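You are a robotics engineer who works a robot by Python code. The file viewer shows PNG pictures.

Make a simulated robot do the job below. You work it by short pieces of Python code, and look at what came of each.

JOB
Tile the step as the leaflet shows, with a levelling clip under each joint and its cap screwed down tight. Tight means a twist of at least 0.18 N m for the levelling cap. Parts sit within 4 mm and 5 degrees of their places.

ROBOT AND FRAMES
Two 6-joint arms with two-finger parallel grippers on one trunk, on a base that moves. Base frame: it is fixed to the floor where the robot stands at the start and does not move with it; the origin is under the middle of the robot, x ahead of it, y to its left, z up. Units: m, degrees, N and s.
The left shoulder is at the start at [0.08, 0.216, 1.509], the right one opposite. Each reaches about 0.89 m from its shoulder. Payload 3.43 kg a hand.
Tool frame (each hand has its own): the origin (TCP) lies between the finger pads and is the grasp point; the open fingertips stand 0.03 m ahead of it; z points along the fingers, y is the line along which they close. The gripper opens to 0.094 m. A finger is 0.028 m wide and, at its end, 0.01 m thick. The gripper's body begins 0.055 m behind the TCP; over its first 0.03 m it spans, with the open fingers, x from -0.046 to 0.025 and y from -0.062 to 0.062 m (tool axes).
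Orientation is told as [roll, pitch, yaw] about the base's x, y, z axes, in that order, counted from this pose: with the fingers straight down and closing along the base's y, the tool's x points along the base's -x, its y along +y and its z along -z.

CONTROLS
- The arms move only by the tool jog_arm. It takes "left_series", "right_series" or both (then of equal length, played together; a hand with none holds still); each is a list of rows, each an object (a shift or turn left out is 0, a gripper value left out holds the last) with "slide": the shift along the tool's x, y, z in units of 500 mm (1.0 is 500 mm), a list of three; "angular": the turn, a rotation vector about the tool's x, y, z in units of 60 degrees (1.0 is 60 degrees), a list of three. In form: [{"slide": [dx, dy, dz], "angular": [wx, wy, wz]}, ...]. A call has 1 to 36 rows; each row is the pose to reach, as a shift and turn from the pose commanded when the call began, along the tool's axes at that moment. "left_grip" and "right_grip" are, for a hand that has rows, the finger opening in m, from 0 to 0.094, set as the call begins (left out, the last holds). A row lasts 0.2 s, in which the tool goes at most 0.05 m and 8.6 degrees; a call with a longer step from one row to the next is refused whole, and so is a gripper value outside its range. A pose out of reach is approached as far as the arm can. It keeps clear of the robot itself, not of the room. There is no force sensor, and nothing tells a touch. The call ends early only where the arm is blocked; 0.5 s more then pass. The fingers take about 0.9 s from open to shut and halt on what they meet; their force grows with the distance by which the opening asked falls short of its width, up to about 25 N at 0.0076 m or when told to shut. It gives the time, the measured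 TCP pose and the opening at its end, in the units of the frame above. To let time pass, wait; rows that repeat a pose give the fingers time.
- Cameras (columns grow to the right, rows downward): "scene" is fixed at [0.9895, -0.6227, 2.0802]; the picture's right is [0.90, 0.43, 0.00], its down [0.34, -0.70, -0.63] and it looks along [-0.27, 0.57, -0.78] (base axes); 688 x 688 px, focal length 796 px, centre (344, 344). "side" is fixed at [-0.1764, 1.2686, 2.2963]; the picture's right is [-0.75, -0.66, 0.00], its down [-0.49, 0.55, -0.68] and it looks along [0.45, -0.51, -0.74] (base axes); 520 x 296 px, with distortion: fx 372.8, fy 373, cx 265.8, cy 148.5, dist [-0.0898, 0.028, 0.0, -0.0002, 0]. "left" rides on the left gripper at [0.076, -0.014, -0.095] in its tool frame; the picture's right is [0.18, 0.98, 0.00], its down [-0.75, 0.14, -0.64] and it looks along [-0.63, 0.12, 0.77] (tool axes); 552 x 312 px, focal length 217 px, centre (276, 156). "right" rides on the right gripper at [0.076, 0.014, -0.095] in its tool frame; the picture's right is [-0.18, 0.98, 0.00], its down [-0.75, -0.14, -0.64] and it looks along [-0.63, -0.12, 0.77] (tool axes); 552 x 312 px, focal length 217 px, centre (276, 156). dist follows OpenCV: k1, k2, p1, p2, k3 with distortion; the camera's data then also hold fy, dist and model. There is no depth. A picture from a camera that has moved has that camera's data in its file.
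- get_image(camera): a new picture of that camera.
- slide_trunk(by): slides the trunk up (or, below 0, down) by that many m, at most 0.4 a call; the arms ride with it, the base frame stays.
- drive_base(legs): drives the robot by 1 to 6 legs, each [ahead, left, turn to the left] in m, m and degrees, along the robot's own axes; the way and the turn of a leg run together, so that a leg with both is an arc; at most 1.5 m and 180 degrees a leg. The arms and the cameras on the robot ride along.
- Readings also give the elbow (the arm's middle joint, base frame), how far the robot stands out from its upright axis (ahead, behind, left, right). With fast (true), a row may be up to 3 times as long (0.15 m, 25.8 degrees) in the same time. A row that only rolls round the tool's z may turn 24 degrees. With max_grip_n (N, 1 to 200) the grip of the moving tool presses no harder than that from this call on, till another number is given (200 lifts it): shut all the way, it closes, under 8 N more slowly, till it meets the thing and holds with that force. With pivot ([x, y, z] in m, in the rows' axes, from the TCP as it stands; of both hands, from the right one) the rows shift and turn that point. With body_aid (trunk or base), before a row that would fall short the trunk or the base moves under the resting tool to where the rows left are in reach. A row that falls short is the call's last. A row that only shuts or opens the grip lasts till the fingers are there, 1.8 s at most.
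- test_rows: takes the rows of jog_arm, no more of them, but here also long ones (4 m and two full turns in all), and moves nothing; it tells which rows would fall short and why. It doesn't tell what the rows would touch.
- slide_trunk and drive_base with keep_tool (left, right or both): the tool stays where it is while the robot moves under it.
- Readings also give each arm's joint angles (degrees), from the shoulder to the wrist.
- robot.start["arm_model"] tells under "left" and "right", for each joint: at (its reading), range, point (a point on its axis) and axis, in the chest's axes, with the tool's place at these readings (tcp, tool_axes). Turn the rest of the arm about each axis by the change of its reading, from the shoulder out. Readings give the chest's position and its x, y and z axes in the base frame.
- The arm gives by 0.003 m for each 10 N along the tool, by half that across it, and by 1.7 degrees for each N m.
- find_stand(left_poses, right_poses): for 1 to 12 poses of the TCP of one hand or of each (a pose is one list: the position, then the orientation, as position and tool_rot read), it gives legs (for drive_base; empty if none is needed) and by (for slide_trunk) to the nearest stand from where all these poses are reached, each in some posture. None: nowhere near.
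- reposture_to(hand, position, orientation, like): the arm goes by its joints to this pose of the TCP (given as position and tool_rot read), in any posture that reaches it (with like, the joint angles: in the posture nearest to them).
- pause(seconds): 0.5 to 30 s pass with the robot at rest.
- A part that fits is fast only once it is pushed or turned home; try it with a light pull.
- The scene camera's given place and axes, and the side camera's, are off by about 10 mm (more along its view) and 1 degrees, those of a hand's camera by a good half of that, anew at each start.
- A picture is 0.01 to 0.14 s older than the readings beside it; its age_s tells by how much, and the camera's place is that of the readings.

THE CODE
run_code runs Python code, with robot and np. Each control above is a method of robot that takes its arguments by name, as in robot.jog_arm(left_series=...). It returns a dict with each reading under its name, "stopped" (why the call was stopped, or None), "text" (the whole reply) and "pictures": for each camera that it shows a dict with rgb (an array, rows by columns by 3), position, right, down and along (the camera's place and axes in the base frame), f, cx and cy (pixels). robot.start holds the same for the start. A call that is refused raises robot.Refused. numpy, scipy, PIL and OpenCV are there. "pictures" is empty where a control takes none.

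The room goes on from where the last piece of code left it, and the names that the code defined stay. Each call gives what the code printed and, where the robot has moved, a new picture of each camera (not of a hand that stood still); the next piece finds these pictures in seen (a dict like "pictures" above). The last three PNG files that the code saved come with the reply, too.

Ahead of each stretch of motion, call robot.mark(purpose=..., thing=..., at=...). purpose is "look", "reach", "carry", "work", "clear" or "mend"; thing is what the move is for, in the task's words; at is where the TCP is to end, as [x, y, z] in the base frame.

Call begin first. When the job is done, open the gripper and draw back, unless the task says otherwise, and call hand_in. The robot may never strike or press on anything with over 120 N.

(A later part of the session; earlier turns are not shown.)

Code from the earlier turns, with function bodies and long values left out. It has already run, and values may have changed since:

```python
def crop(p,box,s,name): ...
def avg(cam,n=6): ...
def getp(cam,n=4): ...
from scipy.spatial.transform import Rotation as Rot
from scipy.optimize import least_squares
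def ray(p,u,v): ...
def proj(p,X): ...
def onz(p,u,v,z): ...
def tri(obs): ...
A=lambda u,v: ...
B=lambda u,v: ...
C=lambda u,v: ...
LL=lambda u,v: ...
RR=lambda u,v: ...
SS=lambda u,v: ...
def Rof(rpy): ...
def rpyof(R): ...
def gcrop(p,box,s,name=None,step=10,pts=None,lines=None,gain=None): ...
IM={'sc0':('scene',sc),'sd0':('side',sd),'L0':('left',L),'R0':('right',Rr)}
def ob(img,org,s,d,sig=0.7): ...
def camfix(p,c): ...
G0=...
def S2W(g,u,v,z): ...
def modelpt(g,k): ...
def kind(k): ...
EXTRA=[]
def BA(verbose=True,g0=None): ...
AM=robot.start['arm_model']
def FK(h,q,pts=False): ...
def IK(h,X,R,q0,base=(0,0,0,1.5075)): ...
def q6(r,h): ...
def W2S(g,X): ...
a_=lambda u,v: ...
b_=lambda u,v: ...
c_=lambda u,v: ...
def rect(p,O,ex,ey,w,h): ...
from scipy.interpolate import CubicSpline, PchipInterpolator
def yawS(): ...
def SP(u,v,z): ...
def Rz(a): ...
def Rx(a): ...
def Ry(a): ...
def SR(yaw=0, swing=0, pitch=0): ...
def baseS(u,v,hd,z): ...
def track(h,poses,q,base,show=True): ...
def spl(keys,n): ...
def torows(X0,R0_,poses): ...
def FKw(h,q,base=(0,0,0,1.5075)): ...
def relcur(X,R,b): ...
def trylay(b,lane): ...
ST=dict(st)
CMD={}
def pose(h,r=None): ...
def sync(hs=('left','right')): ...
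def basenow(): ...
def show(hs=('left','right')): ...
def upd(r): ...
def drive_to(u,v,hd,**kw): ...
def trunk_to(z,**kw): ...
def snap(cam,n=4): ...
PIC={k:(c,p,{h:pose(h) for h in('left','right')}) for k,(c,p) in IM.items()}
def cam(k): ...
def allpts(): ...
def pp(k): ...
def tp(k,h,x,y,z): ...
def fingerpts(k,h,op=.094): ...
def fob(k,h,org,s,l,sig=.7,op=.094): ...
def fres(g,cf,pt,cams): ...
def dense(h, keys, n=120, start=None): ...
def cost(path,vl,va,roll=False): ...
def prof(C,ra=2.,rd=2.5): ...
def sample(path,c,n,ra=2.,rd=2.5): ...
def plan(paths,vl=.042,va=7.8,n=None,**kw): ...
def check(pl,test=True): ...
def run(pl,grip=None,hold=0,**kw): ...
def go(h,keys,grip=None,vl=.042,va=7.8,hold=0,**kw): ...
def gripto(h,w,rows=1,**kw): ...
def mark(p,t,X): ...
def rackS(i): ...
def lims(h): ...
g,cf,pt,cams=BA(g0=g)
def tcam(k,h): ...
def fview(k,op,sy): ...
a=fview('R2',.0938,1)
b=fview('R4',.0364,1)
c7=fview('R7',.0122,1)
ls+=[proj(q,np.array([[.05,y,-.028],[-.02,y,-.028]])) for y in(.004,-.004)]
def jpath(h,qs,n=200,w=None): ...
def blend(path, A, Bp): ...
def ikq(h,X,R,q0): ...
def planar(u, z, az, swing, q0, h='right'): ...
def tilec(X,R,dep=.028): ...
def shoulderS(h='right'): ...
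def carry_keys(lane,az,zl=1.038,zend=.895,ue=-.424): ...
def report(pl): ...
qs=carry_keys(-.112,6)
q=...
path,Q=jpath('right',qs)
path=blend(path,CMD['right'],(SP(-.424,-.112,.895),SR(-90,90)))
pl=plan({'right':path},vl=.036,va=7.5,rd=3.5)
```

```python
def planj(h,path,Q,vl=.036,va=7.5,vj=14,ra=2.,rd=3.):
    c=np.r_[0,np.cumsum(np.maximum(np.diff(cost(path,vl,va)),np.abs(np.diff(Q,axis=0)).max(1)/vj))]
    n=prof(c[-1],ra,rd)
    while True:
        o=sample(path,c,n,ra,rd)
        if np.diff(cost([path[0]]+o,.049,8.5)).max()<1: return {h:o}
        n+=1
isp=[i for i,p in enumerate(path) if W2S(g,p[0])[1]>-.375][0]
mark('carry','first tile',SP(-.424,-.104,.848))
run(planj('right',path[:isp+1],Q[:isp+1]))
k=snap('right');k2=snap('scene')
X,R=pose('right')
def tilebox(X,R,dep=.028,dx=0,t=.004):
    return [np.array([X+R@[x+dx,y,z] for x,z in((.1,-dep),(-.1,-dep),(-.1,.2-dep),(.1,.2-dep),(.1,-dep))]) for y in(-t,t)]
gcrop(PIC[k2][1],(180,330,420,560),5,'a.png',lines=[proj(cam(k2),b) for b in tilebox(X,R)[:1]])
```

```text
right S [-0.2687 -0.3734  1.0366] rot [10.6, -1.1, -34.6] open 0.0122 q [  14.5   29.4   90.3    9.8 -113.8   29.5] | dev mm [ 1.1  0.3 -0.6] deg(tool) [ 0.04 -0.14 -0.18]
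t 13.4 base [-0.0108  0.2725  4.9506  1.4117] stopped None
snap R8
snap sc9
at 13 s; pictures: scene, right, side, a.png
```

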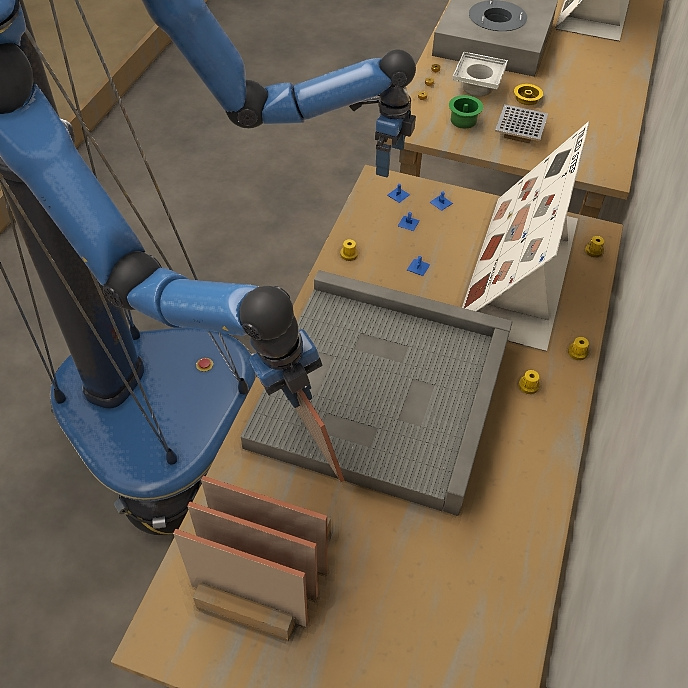

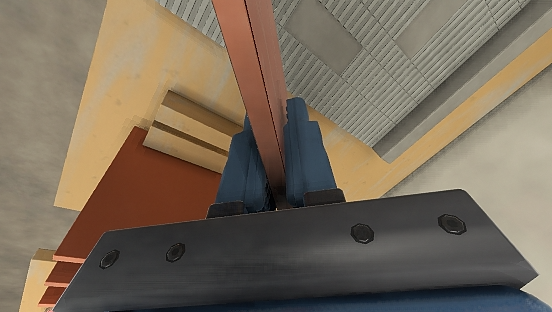

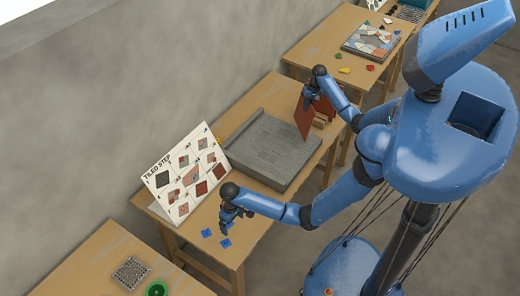

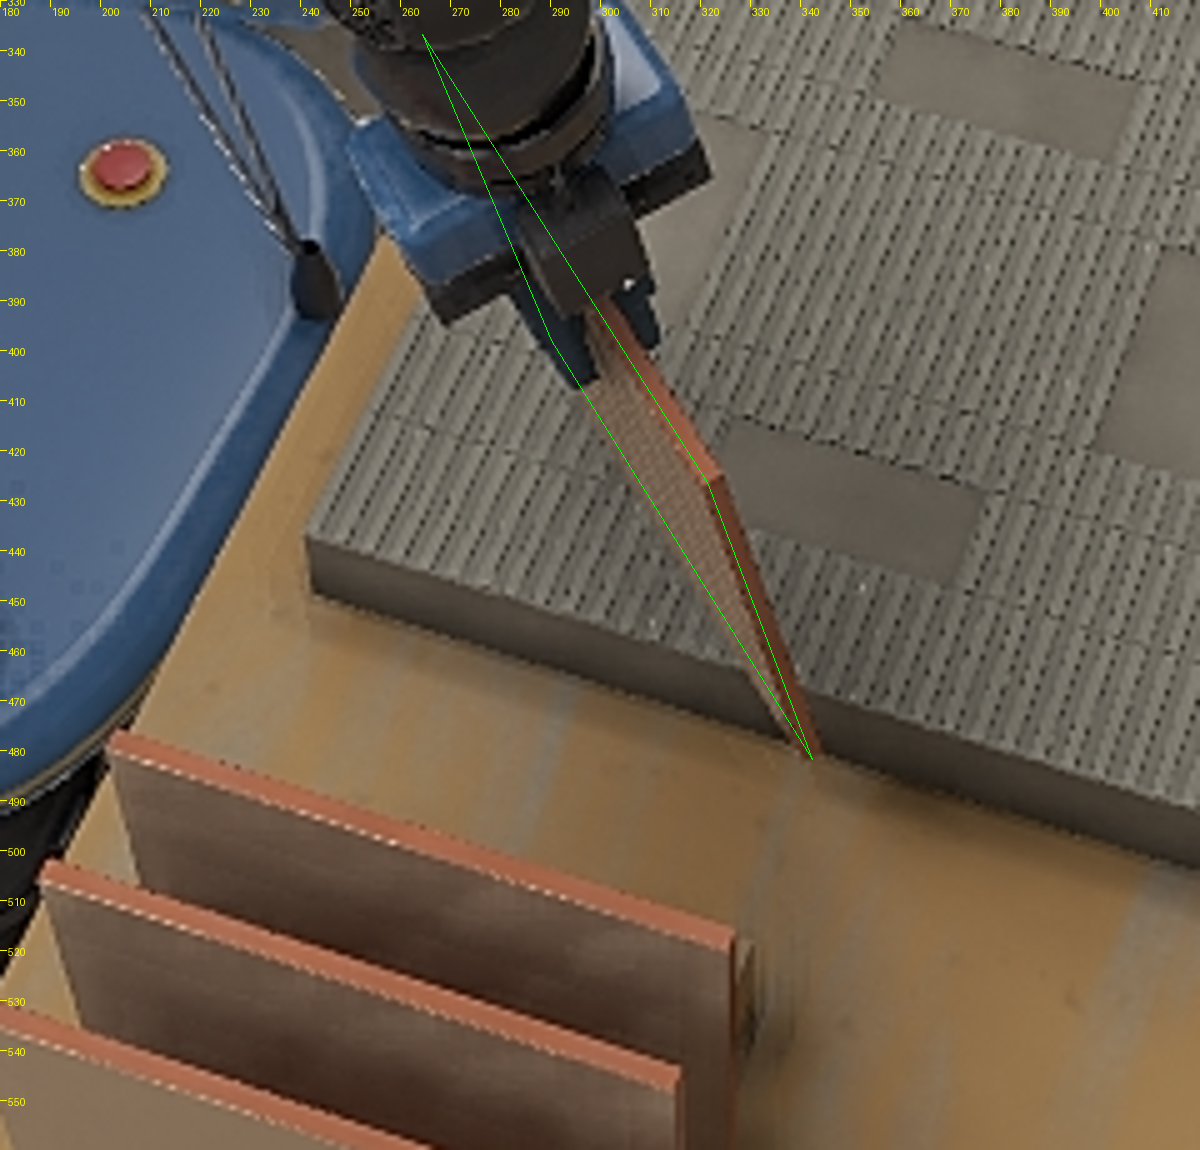

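```python
pl=planj('right',path[isp:],Q[isp:]); check(pl,False)
t=robot.test_rows(right_series=torows(*CMD['right'],pl['right']))['text'];print(t)
if t.startswith('every'):
    run(pl)
    k=snap('right');k2=snap('scene')
    X,R=pose('right')
    gcrop(PIC[k2][1],(220,230,460,420),5,'a.png',lines=[proj(cam(k2),b) for b in tilebox(X,R)[1:]])
```

```text
right 22 rows  err 0.002 maxstep [ 9.  7.  8. 14. 14. 13.] min [ -46.  -25.   84.   -3. -114.   32.] max [ 14.  28. 122.  67.  48.  93.]
   end q [-46. -17.  84.  67.  48.  32.]
every row is in reach
right S [-0.4231 -0.113   0.8936] rot [89.6, 0.0, -82.3] open 0.0123 q [-44.7 -17.5  84.3  66.8  46.7  32.3] | dev mm [ 0.9 -1.  -1.4] deg(tool) [ 0.4  0.1 -0. ]
t 18.2 base [-0.0113  0.2729  4.9449  1.4117] stopped None
snap R10
snap sc11
at 18 s; pictures: scene, right, side, a.png
```

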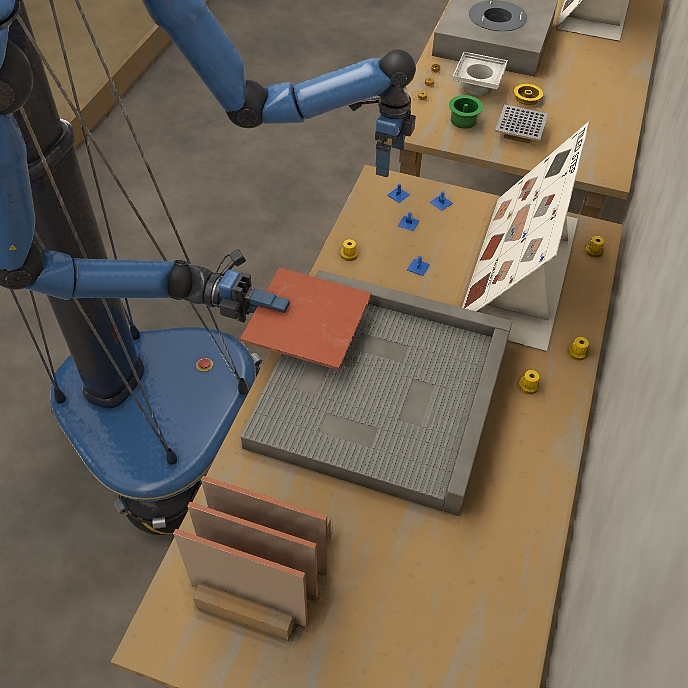

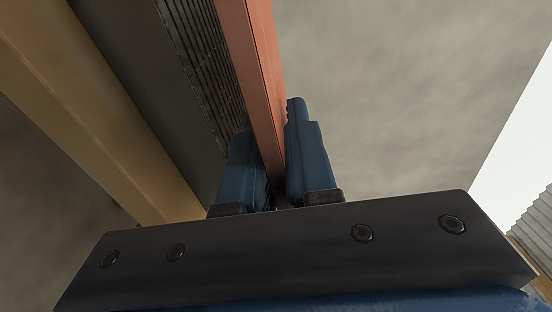

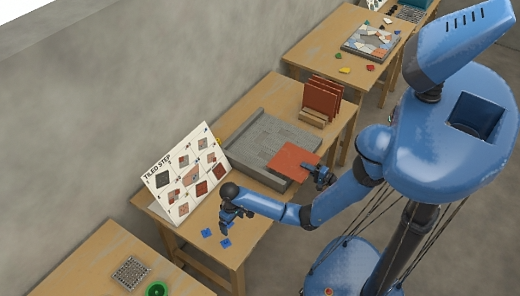

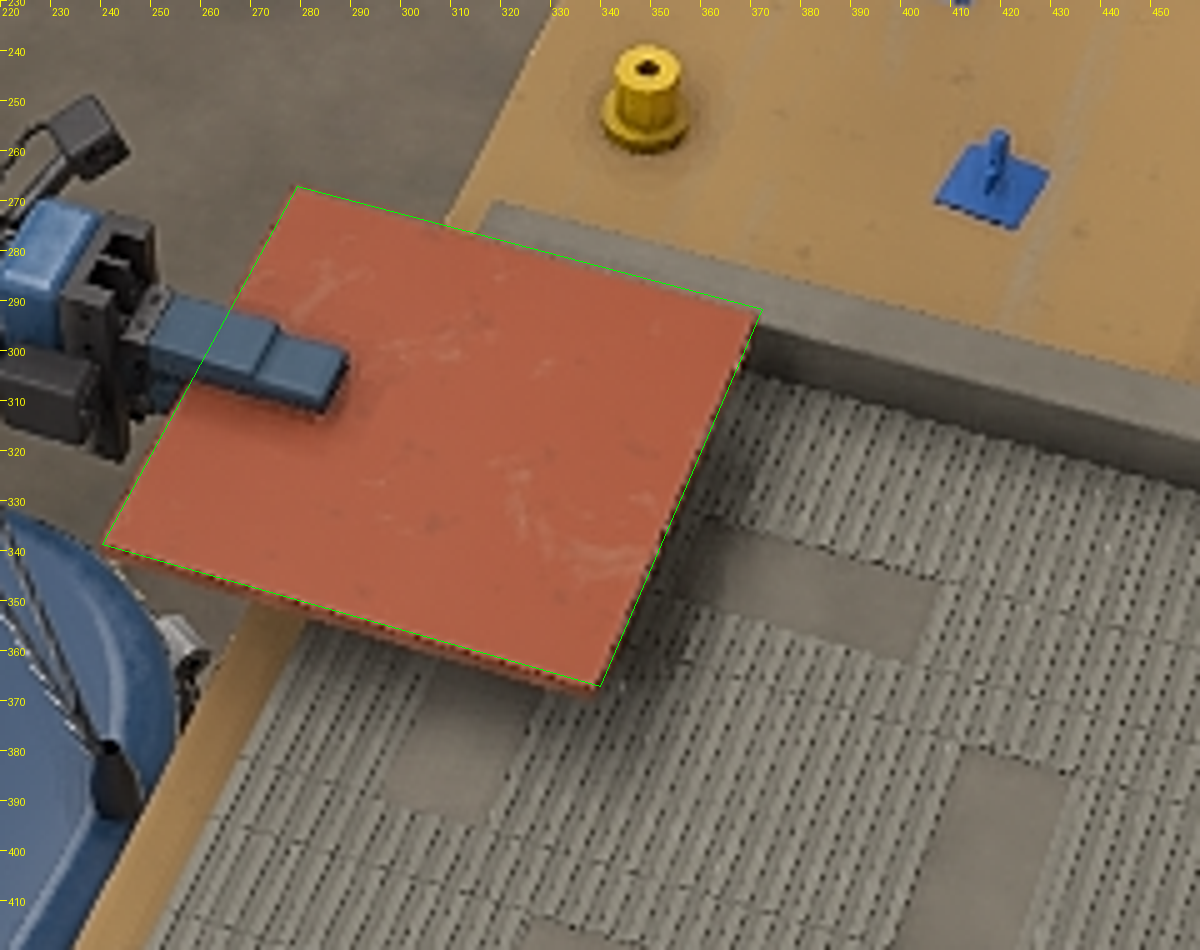

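```python
def steplines(k,z=None):
    c=cam(k);zb=g['zt']+g['hb'];ls=[]
    su,sv=g['su'],g['sv']
    E=[((-su,0,zb),(-su,-sv,zb)),((-su,0,g['zt']),(-su,-sv,g['zt'])),((-su,-sv,zb),(0,-sv,zb)),((0,0,zb),(0,-sv,zb)),((0,0,zb),(-su,0,zb)),((0,0,g['zt']+g['hk']),(0,-sv,g['zt']+g['hk'])),((0,0,g['zt']+g['hk']),(-su,0,g['zt']+g['hk']))]
    for n in 'NFLR':
        cs_=[(g[n+a],g[n+b],zb) for a,b in('nl','fl','fr','nr','nl')]; E+=list(zip(cs_,cs_[1:]))
    for a,b in E: ls+=seg(c,SP(*a),SP(*b))
    return ls
def seg(c,A,B):
    X=np.linspace(A,B,30); X=X[(X-c['position'])@c['along']>.015]
    return [proj(c,X)] if len(X)>1 else []
gcrop(PIC['R10'][1],(40,0,330,240),4,'a.png',gain=.5,lines=steplines('R10'))
gcrop(PIC['R10'][1],(40,0,330,240),4,'b.png',gain=.5)
gcrop(PIC['R8'][1],(150,0,552,200),3.5,'c.png',gain=.8,pts=pp('R8'))
```

```text
at 18 s; pictures: a.png, b.png, c.png
```

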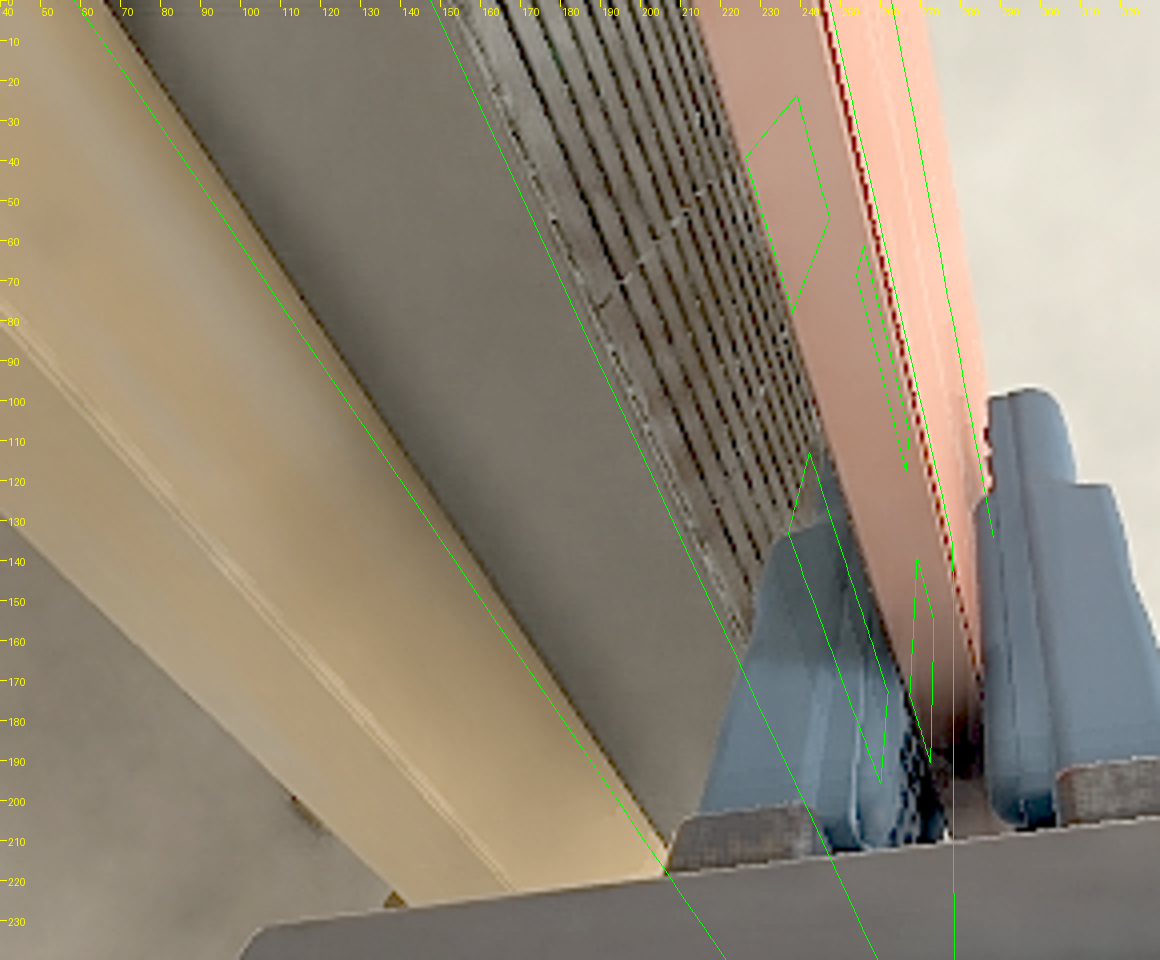

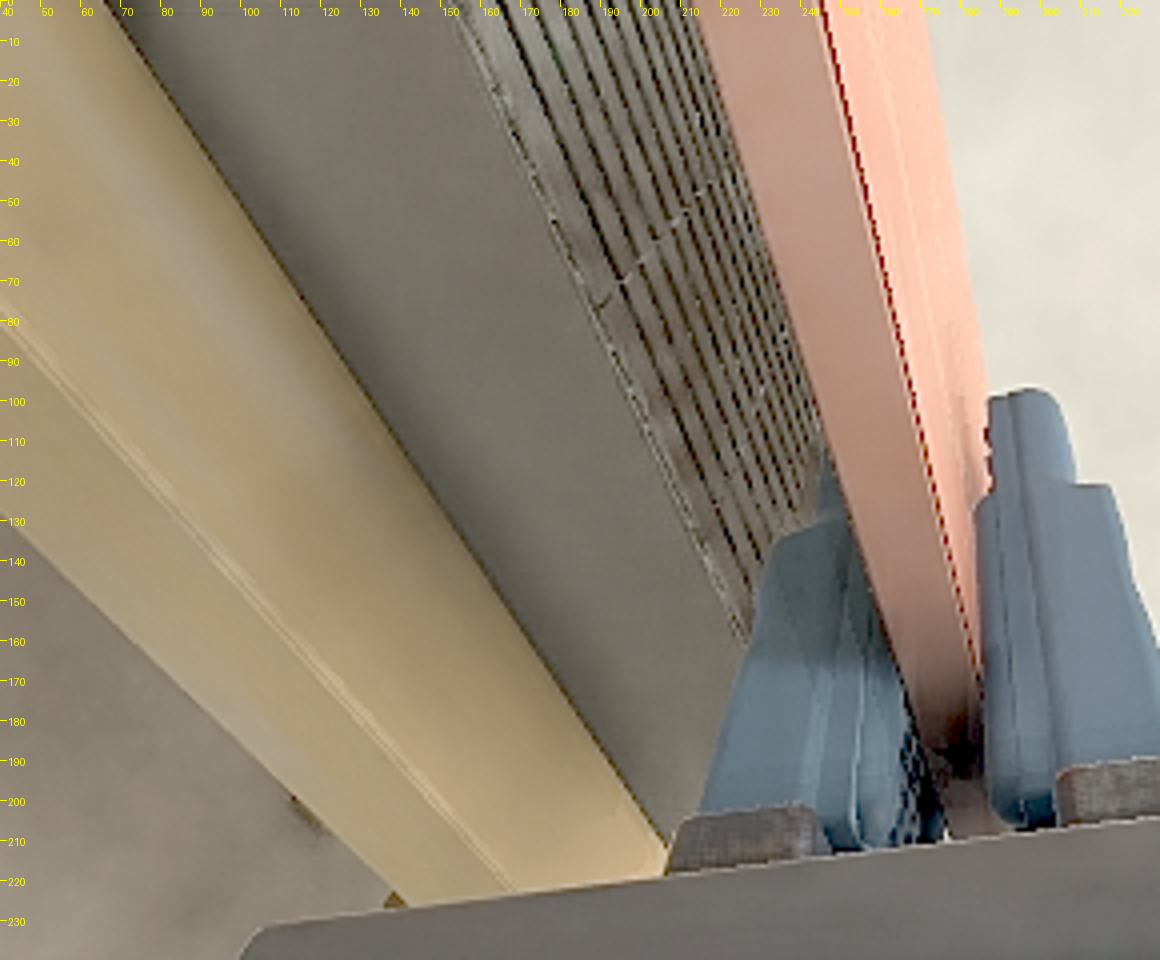

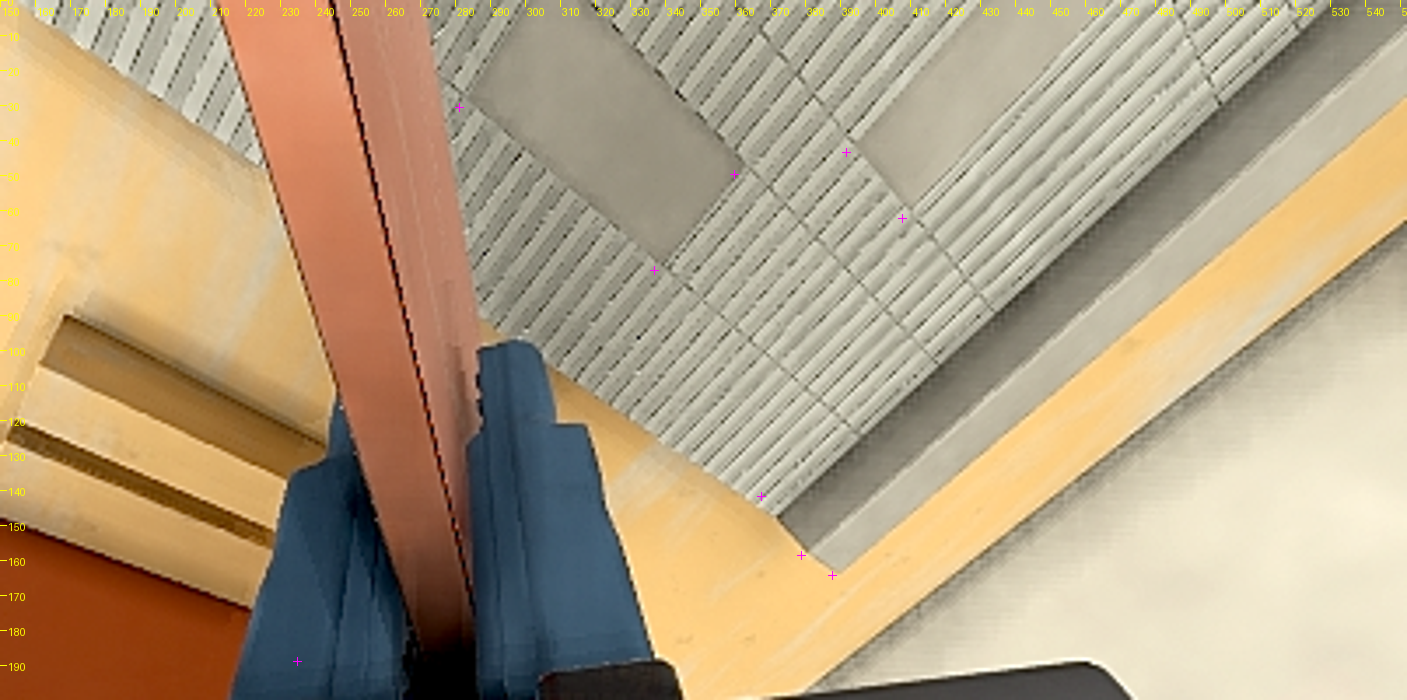

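```python
for k in('R8','R10'): IM[k]=PIC[k][:2]
ob('R8',(150,0),3.5,{'R_nr':(468,100),'R_fr':(668,269),'R_fl':(745,167),'F_nr':(856,147),'F_fr':(913,210),'K_r_in':(811,554),'K_r_out':(840,572)},.8)
LOBS=[] # img, name, u, v, sigma
def lob(k,org,s,name,l,sig=.6):
    for u,v in l: LOBS.append((k,name,org[0]+u/s,org[1]+v/s,sig))
def mline(g,n):
    zt=g['zt'];zb=zt+g['hb'];zk=zt+g['hk'];su,sv=g['su'],g['sv']
    D={'front_bot':((-su,0,zt),(-su,-sv,zt)),'front_top':((-su,0,zb),(-su,-sv,zb)),'tab_front':((g['tf'],0,zt),(g['tf'],-sv,zt)),'far_bed':((0,0,zb),(0,-sv,zb)),'far_top':((0,0,zk),(0,-sv,zk)),'left_top':((0,0,zk),(-su,0,zk)),'left_out':((0,g['wk'],zk),(-su,g['wk'],zk))}
    return [S2W(g,*p) for p in D[n]]
def lres(g,cf,pt,cams):
    r=[]
    for k,n,u,v,s in LOBS:
        A,B=mline(g,n);c=cams[k];o,d=ray(c,u,v);nn=np.cross(A-o,B-o);nn/=np.linalg.norm(nn)
        dd=d/(d@c['along']); gr=np.hypot(nn@c['right'],nn@c['down'])
        r.append(nn@dd/gr*c['f']/s)
    return r
G0['tf']=g['tf']=-.42
lob('R10',(40,0),4,'front_bot',[(105,0),(387,420),(670,845)])
lob('R10',(40,0),4,'front_top',[(450,0),(598,305),(746,640)],1.0)
lob('R10',(40,0),4,'tab_front',[(0,312),(260,605),(515,890)],1.0)
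lob('R2',(330,0),6,'tab_front',[(0,92),(300,0)],1.5)
lob('R2',(330,0),6,'front_bot',[(0,357),(160,317)])
lob('R2',(0,80),4,'front_bot',[(500,121),(900,23)])
lob('R0',(280,0),5,'front_bot',[(500,185),(900,44)])
EXTRA[:]=[fres,lres]
g,cf,pt,cams=BA(g0=g); print(np.round(lres(g,cf,pt,cams),1)); print(np.round(fres(g,cf,pt,cams),1))
for k in cams:
    if IM[k][0] in('left','right'):
        a=cam(k);b=cams[k];print(k,(b['position']-a['position'])*1000,np.degrees(np.cross(a['along'],b['along'])))
for k in PIC:
    if PIC[k][0]=='right':
        X,R=PIC[k][2]['right'];p=PIC[k][1];print(k,R.T@(p['position']-X),R.T@p['along'],R.T@p['right'])
show(['right'])
```

```text
rms 0.6185948739606209
{'x0': (0.826, 0.001), 'y0': (0.4162, 0.0008), 'yaw': (0.1338, 0.0016), 'zt': (0.8027, 0.0006), 'hb': (0.0424, 0.0005), 'hk': (0.072, 0.0007), 'wk': (0.0285, 0.0006), 'su': (0.3822, 0.001), 'sv': (0.3821, 0.0009), 'Nn': (-0.3262, 0.001), 'Nf': (-0.2834, 0.0011), 'Nl': (-0.1527, 0.0007), 'Nr': (-0.2518, 0.0009), 'Fn': (-0.1216, 0.0011), 'Ff': (-0.0791, 0.0011), 'Fl': (-0.1536, 0.0014), 'Fr': (-0.2525, 0.001), 'Ln': (-0.2527, 0.001), 'Lf': (-0.1518, 0.0011), 'Ll': (-0.0801, 0.0008), 'Lr': (-0.1222, 0.0008), 'Rn': (-0.253, 0.001), 'Rf': (-0.1532, 0.001), 'Rl': (-0.2832, 0.0009), 'Rr': (-0.326, 0.0008), 'rx': (0.5459, 0.0008), 'ry': (-0.14, 0.0009), 'ryaw': (0.1317, 0.0032), 'T': (0.199, 0.0007), 'pitch': (0.0463, 0.0003), 'rz': (0.0121, 0.0011), 'hcap': (0.0335, 0.0017), 'hclip': (0.0311, 0.0006), 'fw': (0.0138, 0.0001), 'fy': (0.0014, 0.0002), 'fz': (0.028, 0.0007), 'ft': (0.0077, 0.0009), 'tf': (-0.423, 0.0011)}
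scene [ 2.2014  2.2161 -1.4885] [-0.3878  0.1451 -1.1308]
side [ 1.1992  1.4587 -5.6235] [ 0.1199  0.9251 -0.2981]
left [ 3.364   0.9178 10.2286] [-0.4194  0.4426  0.6341]
right [-2.3878  0.1622  5.755 ] [ 0.0784 -0.436   0.44  ]
  out ('sc0', 'N_fl') [1.0661 1.7204]
  out ('R4', 'R_nr') [1.8511 0.1607]
[ 0.4 -0.6 -0.9  1.1 -1.  -0.1 -0.2  0.3  0.4 -0.8  0.1 -0.2 -0.1  0.3 -0.4  0.4  1.4]
[-0.1  0.7 -0.9  0.7  0.5 -1.2  0.1 -0.1  0.2 -0.3  0.4 -0.1  0.9 -0.6 -0.3  0.5 -0.8  0.2 -0.2  0.2 -0.7  0.9 -0.3  0.4 -0.   0.3  0.1 -0.3  0.6  0.7 -0.2
 -0.1 -0.5 -0.4 -1.6 -0.6 -0.6  0.2  0.5  1.4 -0.7 -0.5  0.8 -0.1  1.4 -0.4 -2.  -0.2 -0.2]
L0 [0.0305 0.0211 0.7625] [ 0.0196 -0.0323  0.011 ]
R0 [0.029  0.164  0.4465] [ 0.0068 -0.0104  0.0073]
L1 [-0.0524 -0.1524 -0.2021] [-0.0109  0.0078 -0.007 ]
R2 [ 0.2067 -0.0112 -0.5535] [0.0717 0.0062 0.059 ]
R4 [-0.1567  0.413  -0.2789] [0.026  0.0516 0.0201]
R8 [-0.1993 -0.9692 -0.2889] [-0.0858  0.0366 -0.0771]
R10 [-0.1087 -0.0145 -0.1509] [ 0.0145  0.0278 -0.0172]
R0 [ 0.0748  0.0154 -0.0964] [-0.63   -0.1169  0.7677] [-0.1823  0.9832  0.0002]
R2 [ 0.0741  0.0153 -0.0962] [-0.6322 -0.1164  0.766 ] [-0.181   0.9835  0.0002]
R4 [ 0.074   0.0147 -0.0966] [-0.631  -0.1168  0.767 ] [-0.1817  0.9834  0.0003]
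R6 [ 0.0763  0.0145 -0.0972] [-0.6322 -0.1177  0.7658] [-0.1837  0.9829 -0.0007]
R7 [ 0.0763  0.0145 -0.0972] [-0.6322 -0.1177  0.7658] [-0.1837  0.9829 -0.0007]
R8 [ 0.0761  0.0168 -0.0956] [-0.6308 -0.1217  0.7663] [-0.1874  0.9823  0.0019]
R10 [ 0.0774  0.0158 -0.0933] [-0.6315 -0.1161  0.7667] [-0.182   0.9833 -0.0011]
right S [-0.4239 -0.113   0.8936] rot [89.6, 0.0, -82.3] open 0.0123 q [-44.7 -17.5  84.3  66.8  46.7  32.3] | dev mm [ 0.9 -1.  -1.4] deg(tool) [ 0.4  0.1 -0. ]
t 18.2 base [-0.0113  0.2729  4.9449  1.4117] stopped None
at 18 s; pictures: none, as the robot has not moved
```

```python
zb=g['zt']+g['hb']; print(zb)
go('right',[(SP(-.422,-.1055,.878),SR(-90,90.2)),(SP(-.4205,-.105,zb+.0043),SR(-90,90.3))],vl=.02)
k=snap('right');k2=snap('scene')
X,R=pose('right')
gcrop(PIC[k2][1],(220,250,420,420),6,'a.png',lines=[proj(cam(k2),b) for b in tilebox(X,R)[1:]])
gcrop(PIC[k][1],(100,0,330,240),4,'b.png',gain=.5,lines=steplines(k)[:2])
```

```text
0.845061988863061
right S [-0.4187 -0.1039  0.8495] rot [90.2, -0.1, -82.6] open 0.0123 q [-45.5 -11.5  69.3  59.9  51.8  42.8] | dev mm [1.8 1.1 0.1] deg(tool) [ 0.1  -0.27 -0.1 ]
t 19.6 base [-0.012   0.2736  4.9449  1.4115] stopped None
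snap R12
snap sc13
at 20 s; pictures: scene, right, side, a.png, b.png
```

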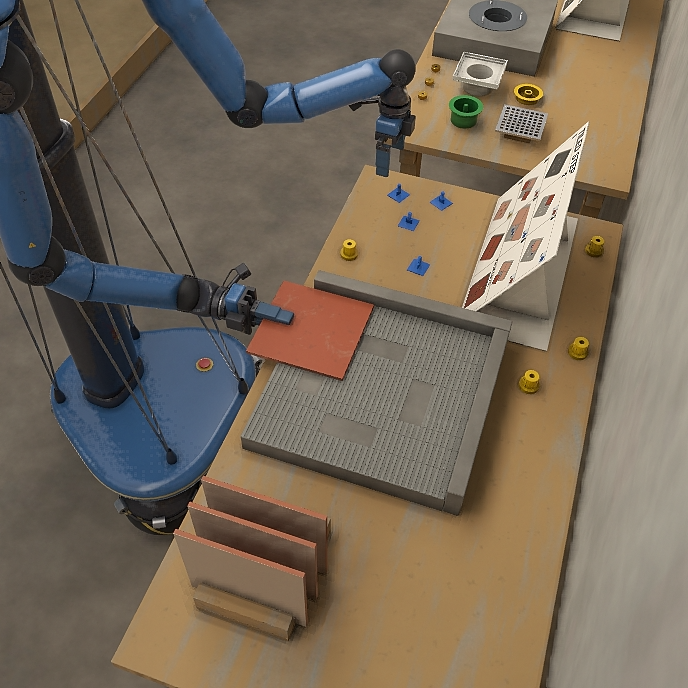

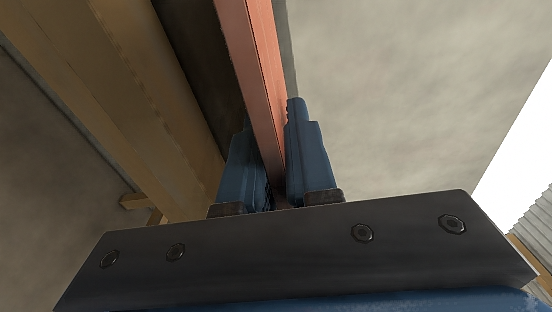

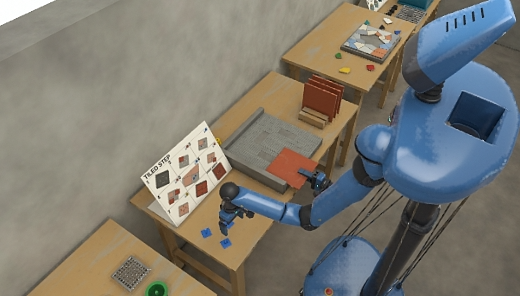

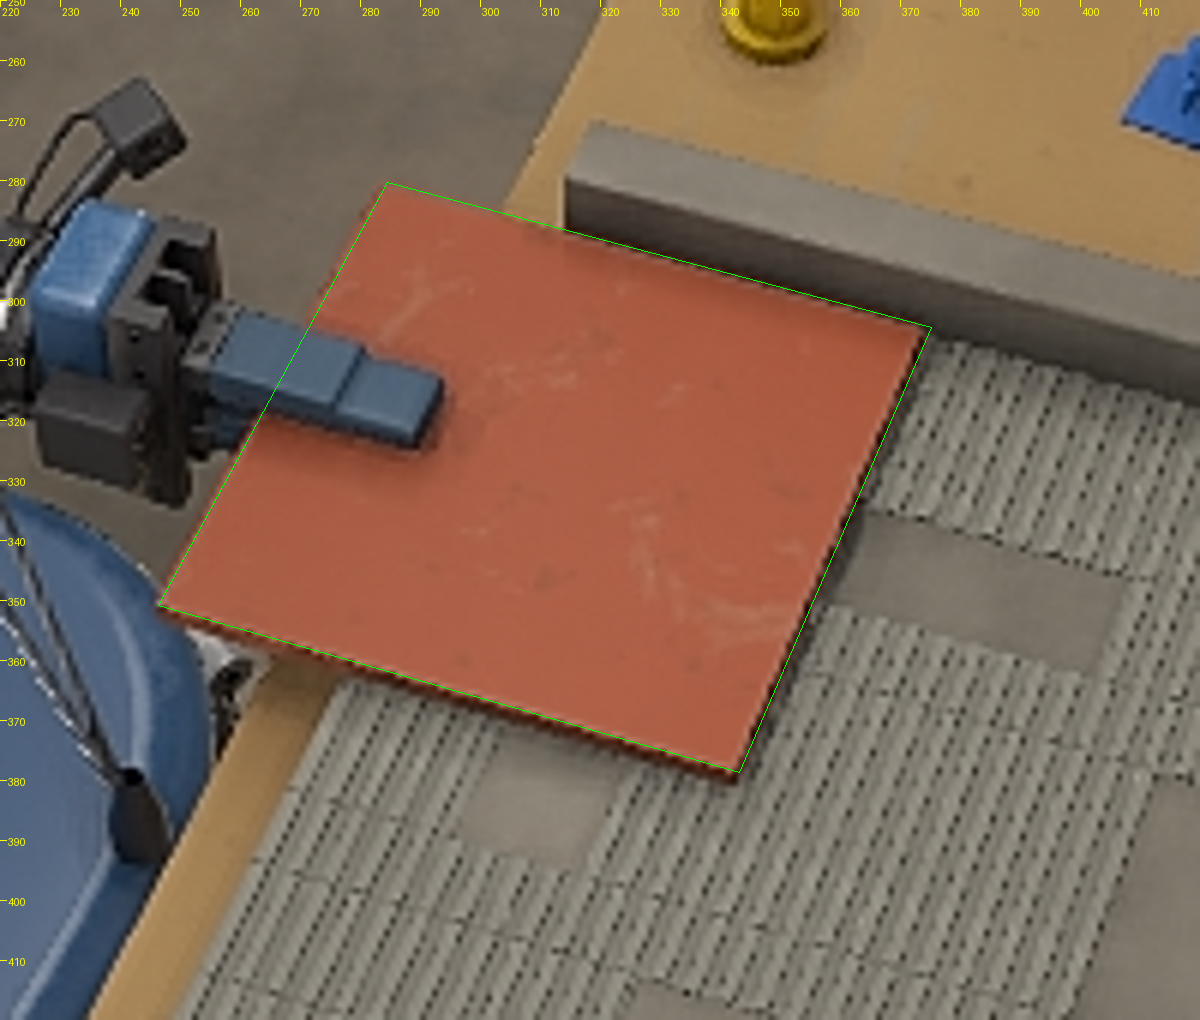

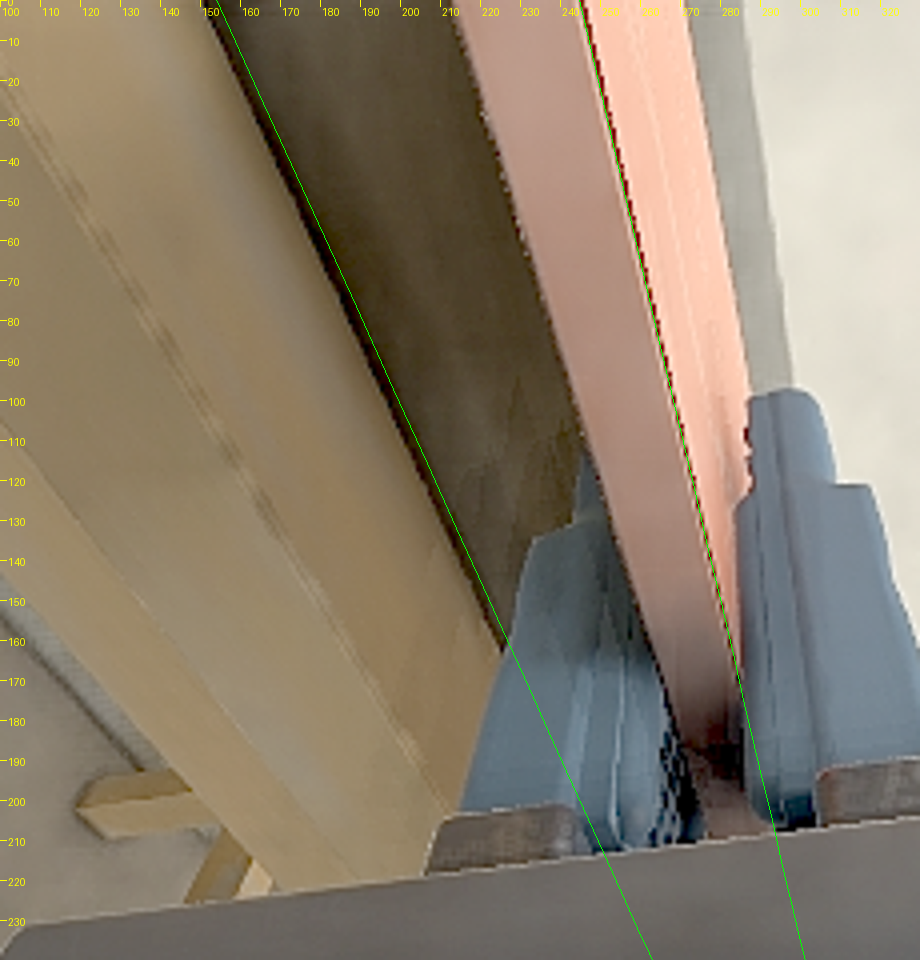

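```python
mark('clear','first tile',SP(-.49,-.17,.855))
gripto('right',.03)
k=snap('right');k2=snap('scene')
gcrop(PIC[k][1],(100,0,330,240),4,'b.png',gain=.5,lines=steplines(k)[:2])
q=tcam(k,'right')
```

```text
right S [-0.4191 -0.1058  0.8484] rot [90.2, -0.1, -82.5] open 0.0306 q [-45.2 -11.5  69.2  59.6  51.6  43.1] | dev mm [ 1.4 -0.8 -1. ] deg(tool) [ 0.1  -0.17 -0.1 ]
t 21.2 base [-0.0125  0.2736  4.9506  1.4114] stopped None
snap R14
snap sc15
at 21 s; pictures: scene, right, side, b.png
```

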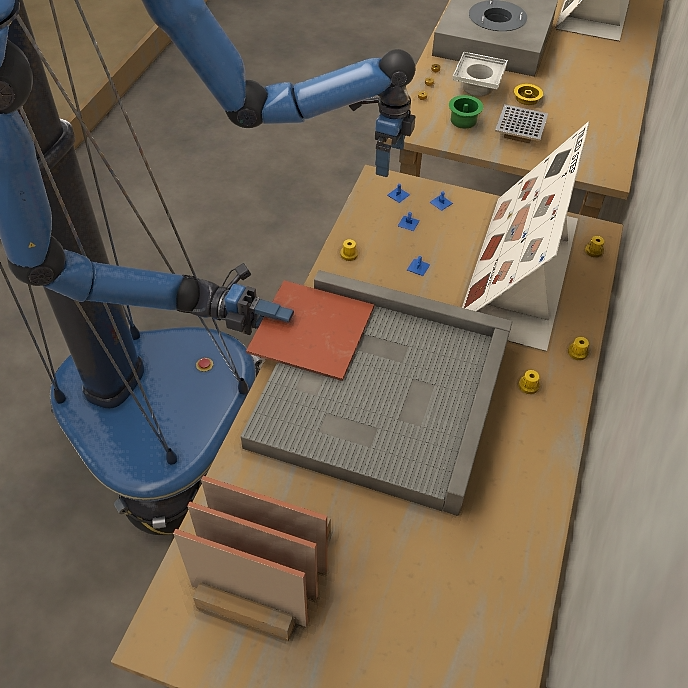

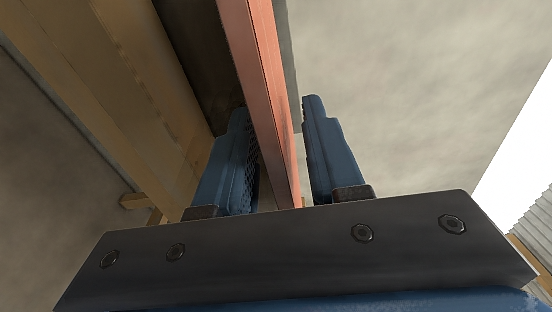

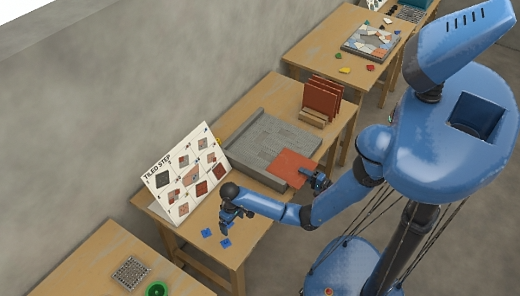

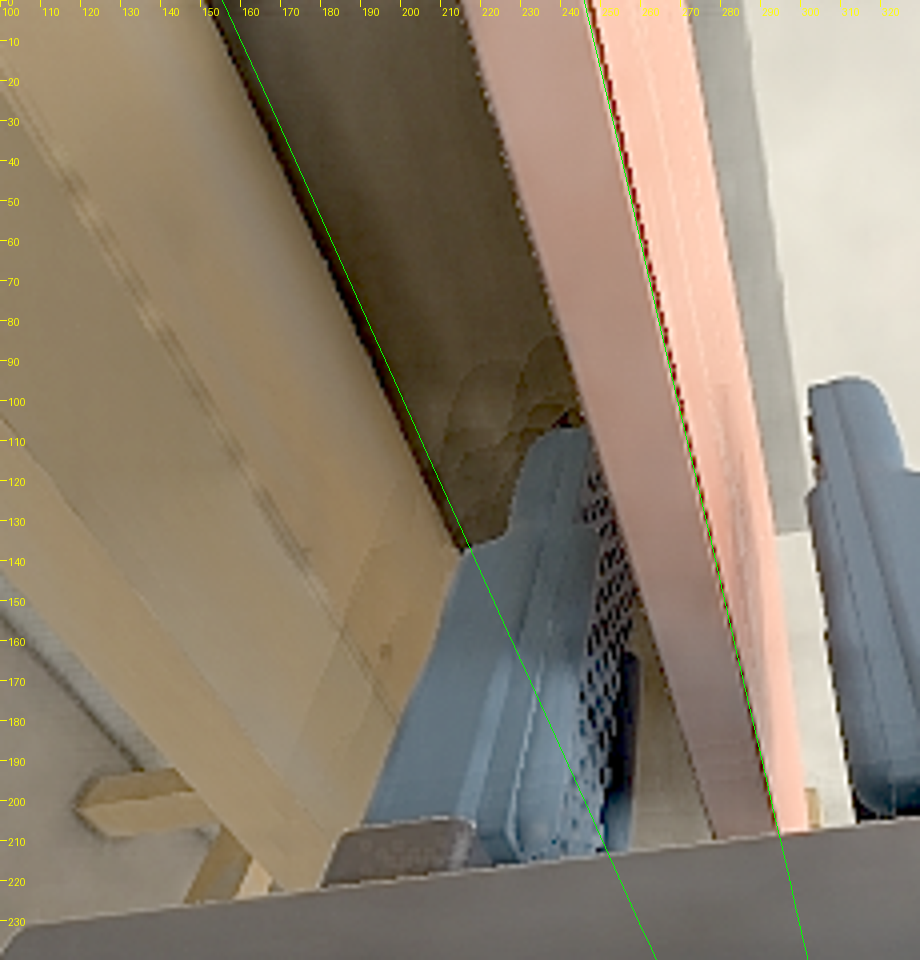

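```python
def back_keys(lane,vp,zend=.905,uend=-.492):
    q0=q6(ST,'right'); X0=W2S(g,CMD['right'][0]); qs=[q0]; sh=shoulderS(); z0=X0[2]
    az=np.degrees(np.arctan2(vp-sh[1],-.50-sh[0]))
    dv=vp-X0[1]; sg=np.sign(q0[3])
    qs.append(ikq('right',SP(X0[0]-.033,X0[1]+dv*.45,z0),SR(-90,90),qs[-1]))
    qs.append(ikq('right',SP(X0[0]-.068,X0[1]+dv*.88,z0+.002),SR(-90+az*.4,87),qs[-1]))
    for u,z,s in((-.50,z0+.012,76),(-.50,z0+.028,56)): qs.append(planar(u,z,az,s,qs[-1]))
    qs.append(ikq('right',SP(-.498,vp+(lane-vp)*.15,zend-.01),SR(-70+az*.8,34),qs[-1]+[0,0,0,0,-30,-15]))
    qs.append(ikq('right',SP(-.495,vp+(lane-vp)*.55,zend),SR(-35+az*.4,12),qs[-1]+[0,0,0,0,-20,-25]))
    qs.append(ikq('right',SP(uend,lane,zend),SR(),qs[-1]+[0,0,0,0,-10,-30]))
    return qs
qs=back_keys(-.106,-.175)
for q in qs: print(q.round(0),W2S(g,FKw('right',q,basenow())[0]))
path,Q=jpath('right',qs); path=blend(path,CMD['right'],(SP(-.492,-.106,.905),SR()))
pl=planj('right',path,Q,vl=.04,va=8,vj=15)
def handbox(X,R,op):
    f=[[x,s*y,z] for x in(.014,-.014) for s in(1,-1) for y,z in((op/2+.01,.03),(op/2+.017,0),(op/2+.02,-.05))]
    b=[[x,s*.062,z] for x in(.025,-.046) for s in(1,-1) for z in(-.055,-.085)]+[[.095,.014,-.095],[.07,.014,-.07]]
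    return np.array([W2S(g,X+R@p) for p in f]),np.array([W2S(g,X+R@p) for p in b])
for X,R in pl['right']:
    f,b=handbox(X,R,.03); print(W2S(g,X).round(3),'finger umax %.3f zmin %.3f'%(f[:,0].max(),f[:,2].min()),'body umax %.3f zmin %.3f'%(b[:,0].max(),b[:,2].min()))
check(pl)
```

```text
[-45. -12.  69.  60.  52.  43.] [-0.4187 -0.1051  0.8489]
[-45. -18.  75.  59.  52.  44.] [-0.4535 -0.1365  0.8494]
[-37. -27.  83.  47.  41.  53.] [-0.4885 -0.1666  0.8514]
[-17. -34.  97.   0.  14.  90.] [-0.5    -0.175   0.8614]
[-17. -36. 113.   0. -22.  90.] [-0.5    -0.175   0.8774]
[-10. -27. 123.  15. -65.  63.] [-0.498  -0.1646  0.895 ]
[-18. -12. 119.   9. -98.  47.] [-0.495  -0.1371  0.905 ]
[ -29.   -5.  112.    0. -108.   26.] [-0.492 -0.106  0.905]
[-0.428 -0.112  0.849] finger umax -0.398 zmin 0.814 body umax -0.482 zmin 0.786
[-0.45  -0.132  0.849] finger umax -0.420 zmin 0.814 body umax -0.505 zmin 0.787
[-0.479 -0.159  0.849] finger umax -0.448 zmin 0.816 body umax -0.530 zmin 0.789
[-0.494 -0.166  0.859] finger umax -0.461 zmin 0.827 body umax -0.537 zmin 0.800
[-0.498 -0.166  0.866] finger umax -0.464 zmin 0.833 body umax -0.537 zmin 0.807
[-0.501 -0.169  0.864] finger umax -0.465 zmin 0.833 body umax -0.533 zmin 0.811
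[-0.499 -0.175  0.862] finger umax -0.461 zmin 0.830 body umax -0.522 zmin 0.818
[-0.495 -0.174  0.873] finger umax -0.455 zmin 0.837 body umax -0.508 zmin 0.838
[-0.498 -0.174  0.878] finger umax -0.457 zmin 0.841 body umax -0.499 zmin 0.855
[-0.504 -0.177  0.876] finger umax -0.463 zmin 0.837 body umax -0.494 zmin 0.863
[-0.502 -0.176  0.882] finger umax -0.461 zmin 0.843 body umax -0.480 zmin 0.880
[-0.498 -0.17   0.891] finger umax -0.457 zmin 0.852 body umax -0.465 zmin 0.896
[-0.498 -0.165  0.895] finger umax -0.459 zmin 0.856 body umax -0.456 zmin 0.906
[-0.5   -0.161  0.894] finger umax -0.463 zmin 0.855 body umax -0.450 zmin 0.912
[-0.501 -0.155  0.895] finger umax -0.466 zmin 0.857 body umax -0.444 zmin 0.920
[-0.5   -0.149  0.898] finger umax -0.468 zmin 0.861 body umax -0.438 zmin 0.930
[-0.497 -0.141  0.902] finger umax -0.468 zmin 0.867 body umax -0.433 zmin 0.941
[-0.494 -0.134  0.906] finger umax -0.467 zmin 0.872 body umax -0.430 zmin 0.949
[-0.493 -0.127  0.908] finger umax -0.469 zmin 0.875 body umax -0.432 zmin 0.955
[-0.493 -0.119  0.908] finger umax -0.473 zmin 0.876 body umax -0.436 zmin 0.959
[-0.492 -0.112  0.907] finger umax -0.475 zmin 0.876 body umax -0.441 zmin 0.960
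[-0.492 -0.108  0.906] finger umax -0.477 zmin 0.875 body umax -0.445 zmin 0.960
[-0.492 -0.106  0.905] finger umax -0.478 zmin 0.875 body umax -0.446 zmin 0.960
right 23 rows  err 0.0 maxstep [ 8.  7.  8. 15. 15. 12.] min [ -46.  -36.   70.   -0. -108.   26.] max [-10.  -5. 123.  60.  52.  90.]
   end q [ -29.   -5.  112.    0. -108.   26.]
every row is in reach
at 21 s; pictures: scene, side
```

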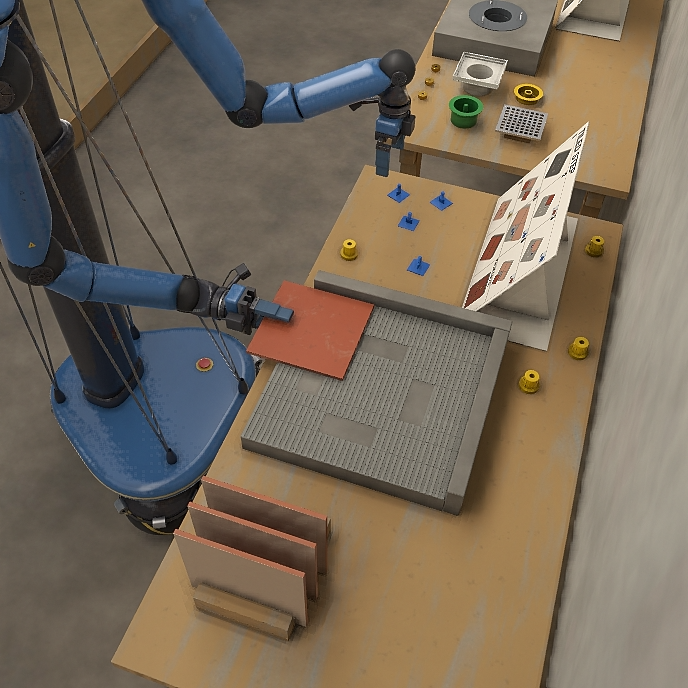

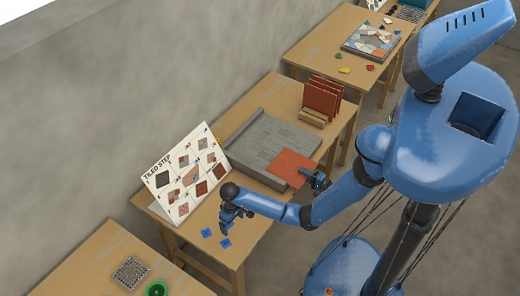

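```python
from scipy.ndimage import gaussian_filter1d
def smooth(path,sig=7):
    X=np.array([p[0] for p in path]);n=len(X);m=4*sig
    Xp=np.vstack([2*X[0]-X[m:0:-1],X,2*X[-1]-X[-2:-m-2:-1]])
    Xs=gaussian_filter1d(Xp,sig,axis=0)[m:-m]
    return [(a,p[1]) for a,p in zip(Xs,path)]
def back_keys(lane,vp,zend=.905,uend=-.492,ub=-.506):
    q0=q6(ST,'right'); X0=W2S(g,CMD['right'][0]); qs=[q0]; sh=shoulderS(); z0=X0[2]
    az=np.degrees(np.arctan2(vp-sh[1],ub-sh[0]))
    dv=vp-X0[1]
    qs.append(ikq('right',SP(X0[0]-.033,X0[1]+dv*.45,z0),SR(-90,90),qs[-1]))
    qs.append(ikq('right',SP(X0[0]-.07,X0[1]+dv*.92,z0+.001),SR(-90+az*.4,87),qs[-1]))
    for u,z,s in((ub,z0+.012,76),(ub,z0+.028,56)): qs.append(planar(u,z,az,s,qs[-1]))
    qs.append(ikq('right',SP(ub+.002,vp+(lane-vp)*.15,zend-.01),SR(-70+az*.8,34),qs[-1]+[0,0,0,0,-30,-15]))
    qs.append(ikq('right',SP(ub+.008,vp+(lane-vp)*.55,zend),SR(-35+az*.4,12),qs[-1]+[0,0,0,0,-20,-25]))
    qs.append(ikq('right',SP(uend,lane,zend),SR(),qs[-1]+[0,0,0,0,-10,-30]))
    return qs
qs=back_keys(-.106,-.178)
path,Q=jpath('right',qs); path=smooth(blend(path,CMD['right'],(SP(-.492,-.106,.905),SR())),6)
pl=planj('right',path,Q,vl=.04,va=8,vj=15)
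for X,R in pl['right'][:12]:
    f,b=handbox(X,R,.03); print(W2S(g,X).round(3),'finger umax %.3f zmin %.3f'%(f[:,0].max(),f[:,2].min()))
check(pl,False)
def ok(pl):
    t=robot.test_rows(**{h+'_series':torows(*CMD[h],ps) for h,ps in pl.items()})['text']
    if not t.startswith('every'): print(t)
    return t.startswith('every')
if ok(pl):
    mark('reach','first tile',SP(-.492,-.106,.905))
    run(pl); k=snap('right');k2=snap('scene')
    gcrop(PIC[k][1],(0,0,552,240),3,'a.png',gain=.8,lines=steplines(k))
```

```text
[-0.428 -0.112  0.849] finger umax -0.398 zmin 0.814
[-0.449 -0.133  0.849] finger umax -0.419 zmin 0.814
[-0.478 -0.159  0.851] finger umax -0.446 zmin 0.817
[-0.495 -0.17   0.856] finger umax -0.462 zmin 0.824
[-0.501 -0.172  0.86 ] finger umax -0.467 zmin 0.828
[-0.505 -0.174  0.862] finger umax -0.468 zmin 0.830
[-0.504 -0.177  0.865] finger umax -0.466 zmin 0.832
[-0.502 -0.177  0.873] finger umax -0.462 zmin 0.838
[-0.505 -0.178  0.877] finger umax -0.464 zmin 0.840
[-0.509 -0.179  0.877] finger umax -0.467 zmin 0.839
[-0.507 -0.177  0.883] finger umax -0.466 zmin 0.844
[-0.504 -0.172  0.891] finger umax -0.464 zmin 0.852
right 23 rows  err 0.0 maxstep [ 9.  7.  7. 18. 14. 15.] min [ -46.  -37.   71.   -0. -108.   26.] max [-10.  -5. 123.  60.  52.  90.]
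   end q [ -29.   -5.  112.    0. -108.   26.]
right S [-0.4902 -0.1064  0.9042] rot [-0.6, 0.2, 7.8] open 0.0306 q [ -29.1   -4.1  111.9   -0.3 -108.2   26.1] | dev mm [ 1.8 -0.4 -0.8] deg(tool) [ 0.6   0.2  -0.13]
t 26.1 base [-0.0125  0.2737  4.9506  1.4114] stopped None
snap R16
snap sc17
at 26 s; pictures: scene, right, side, a.png
```

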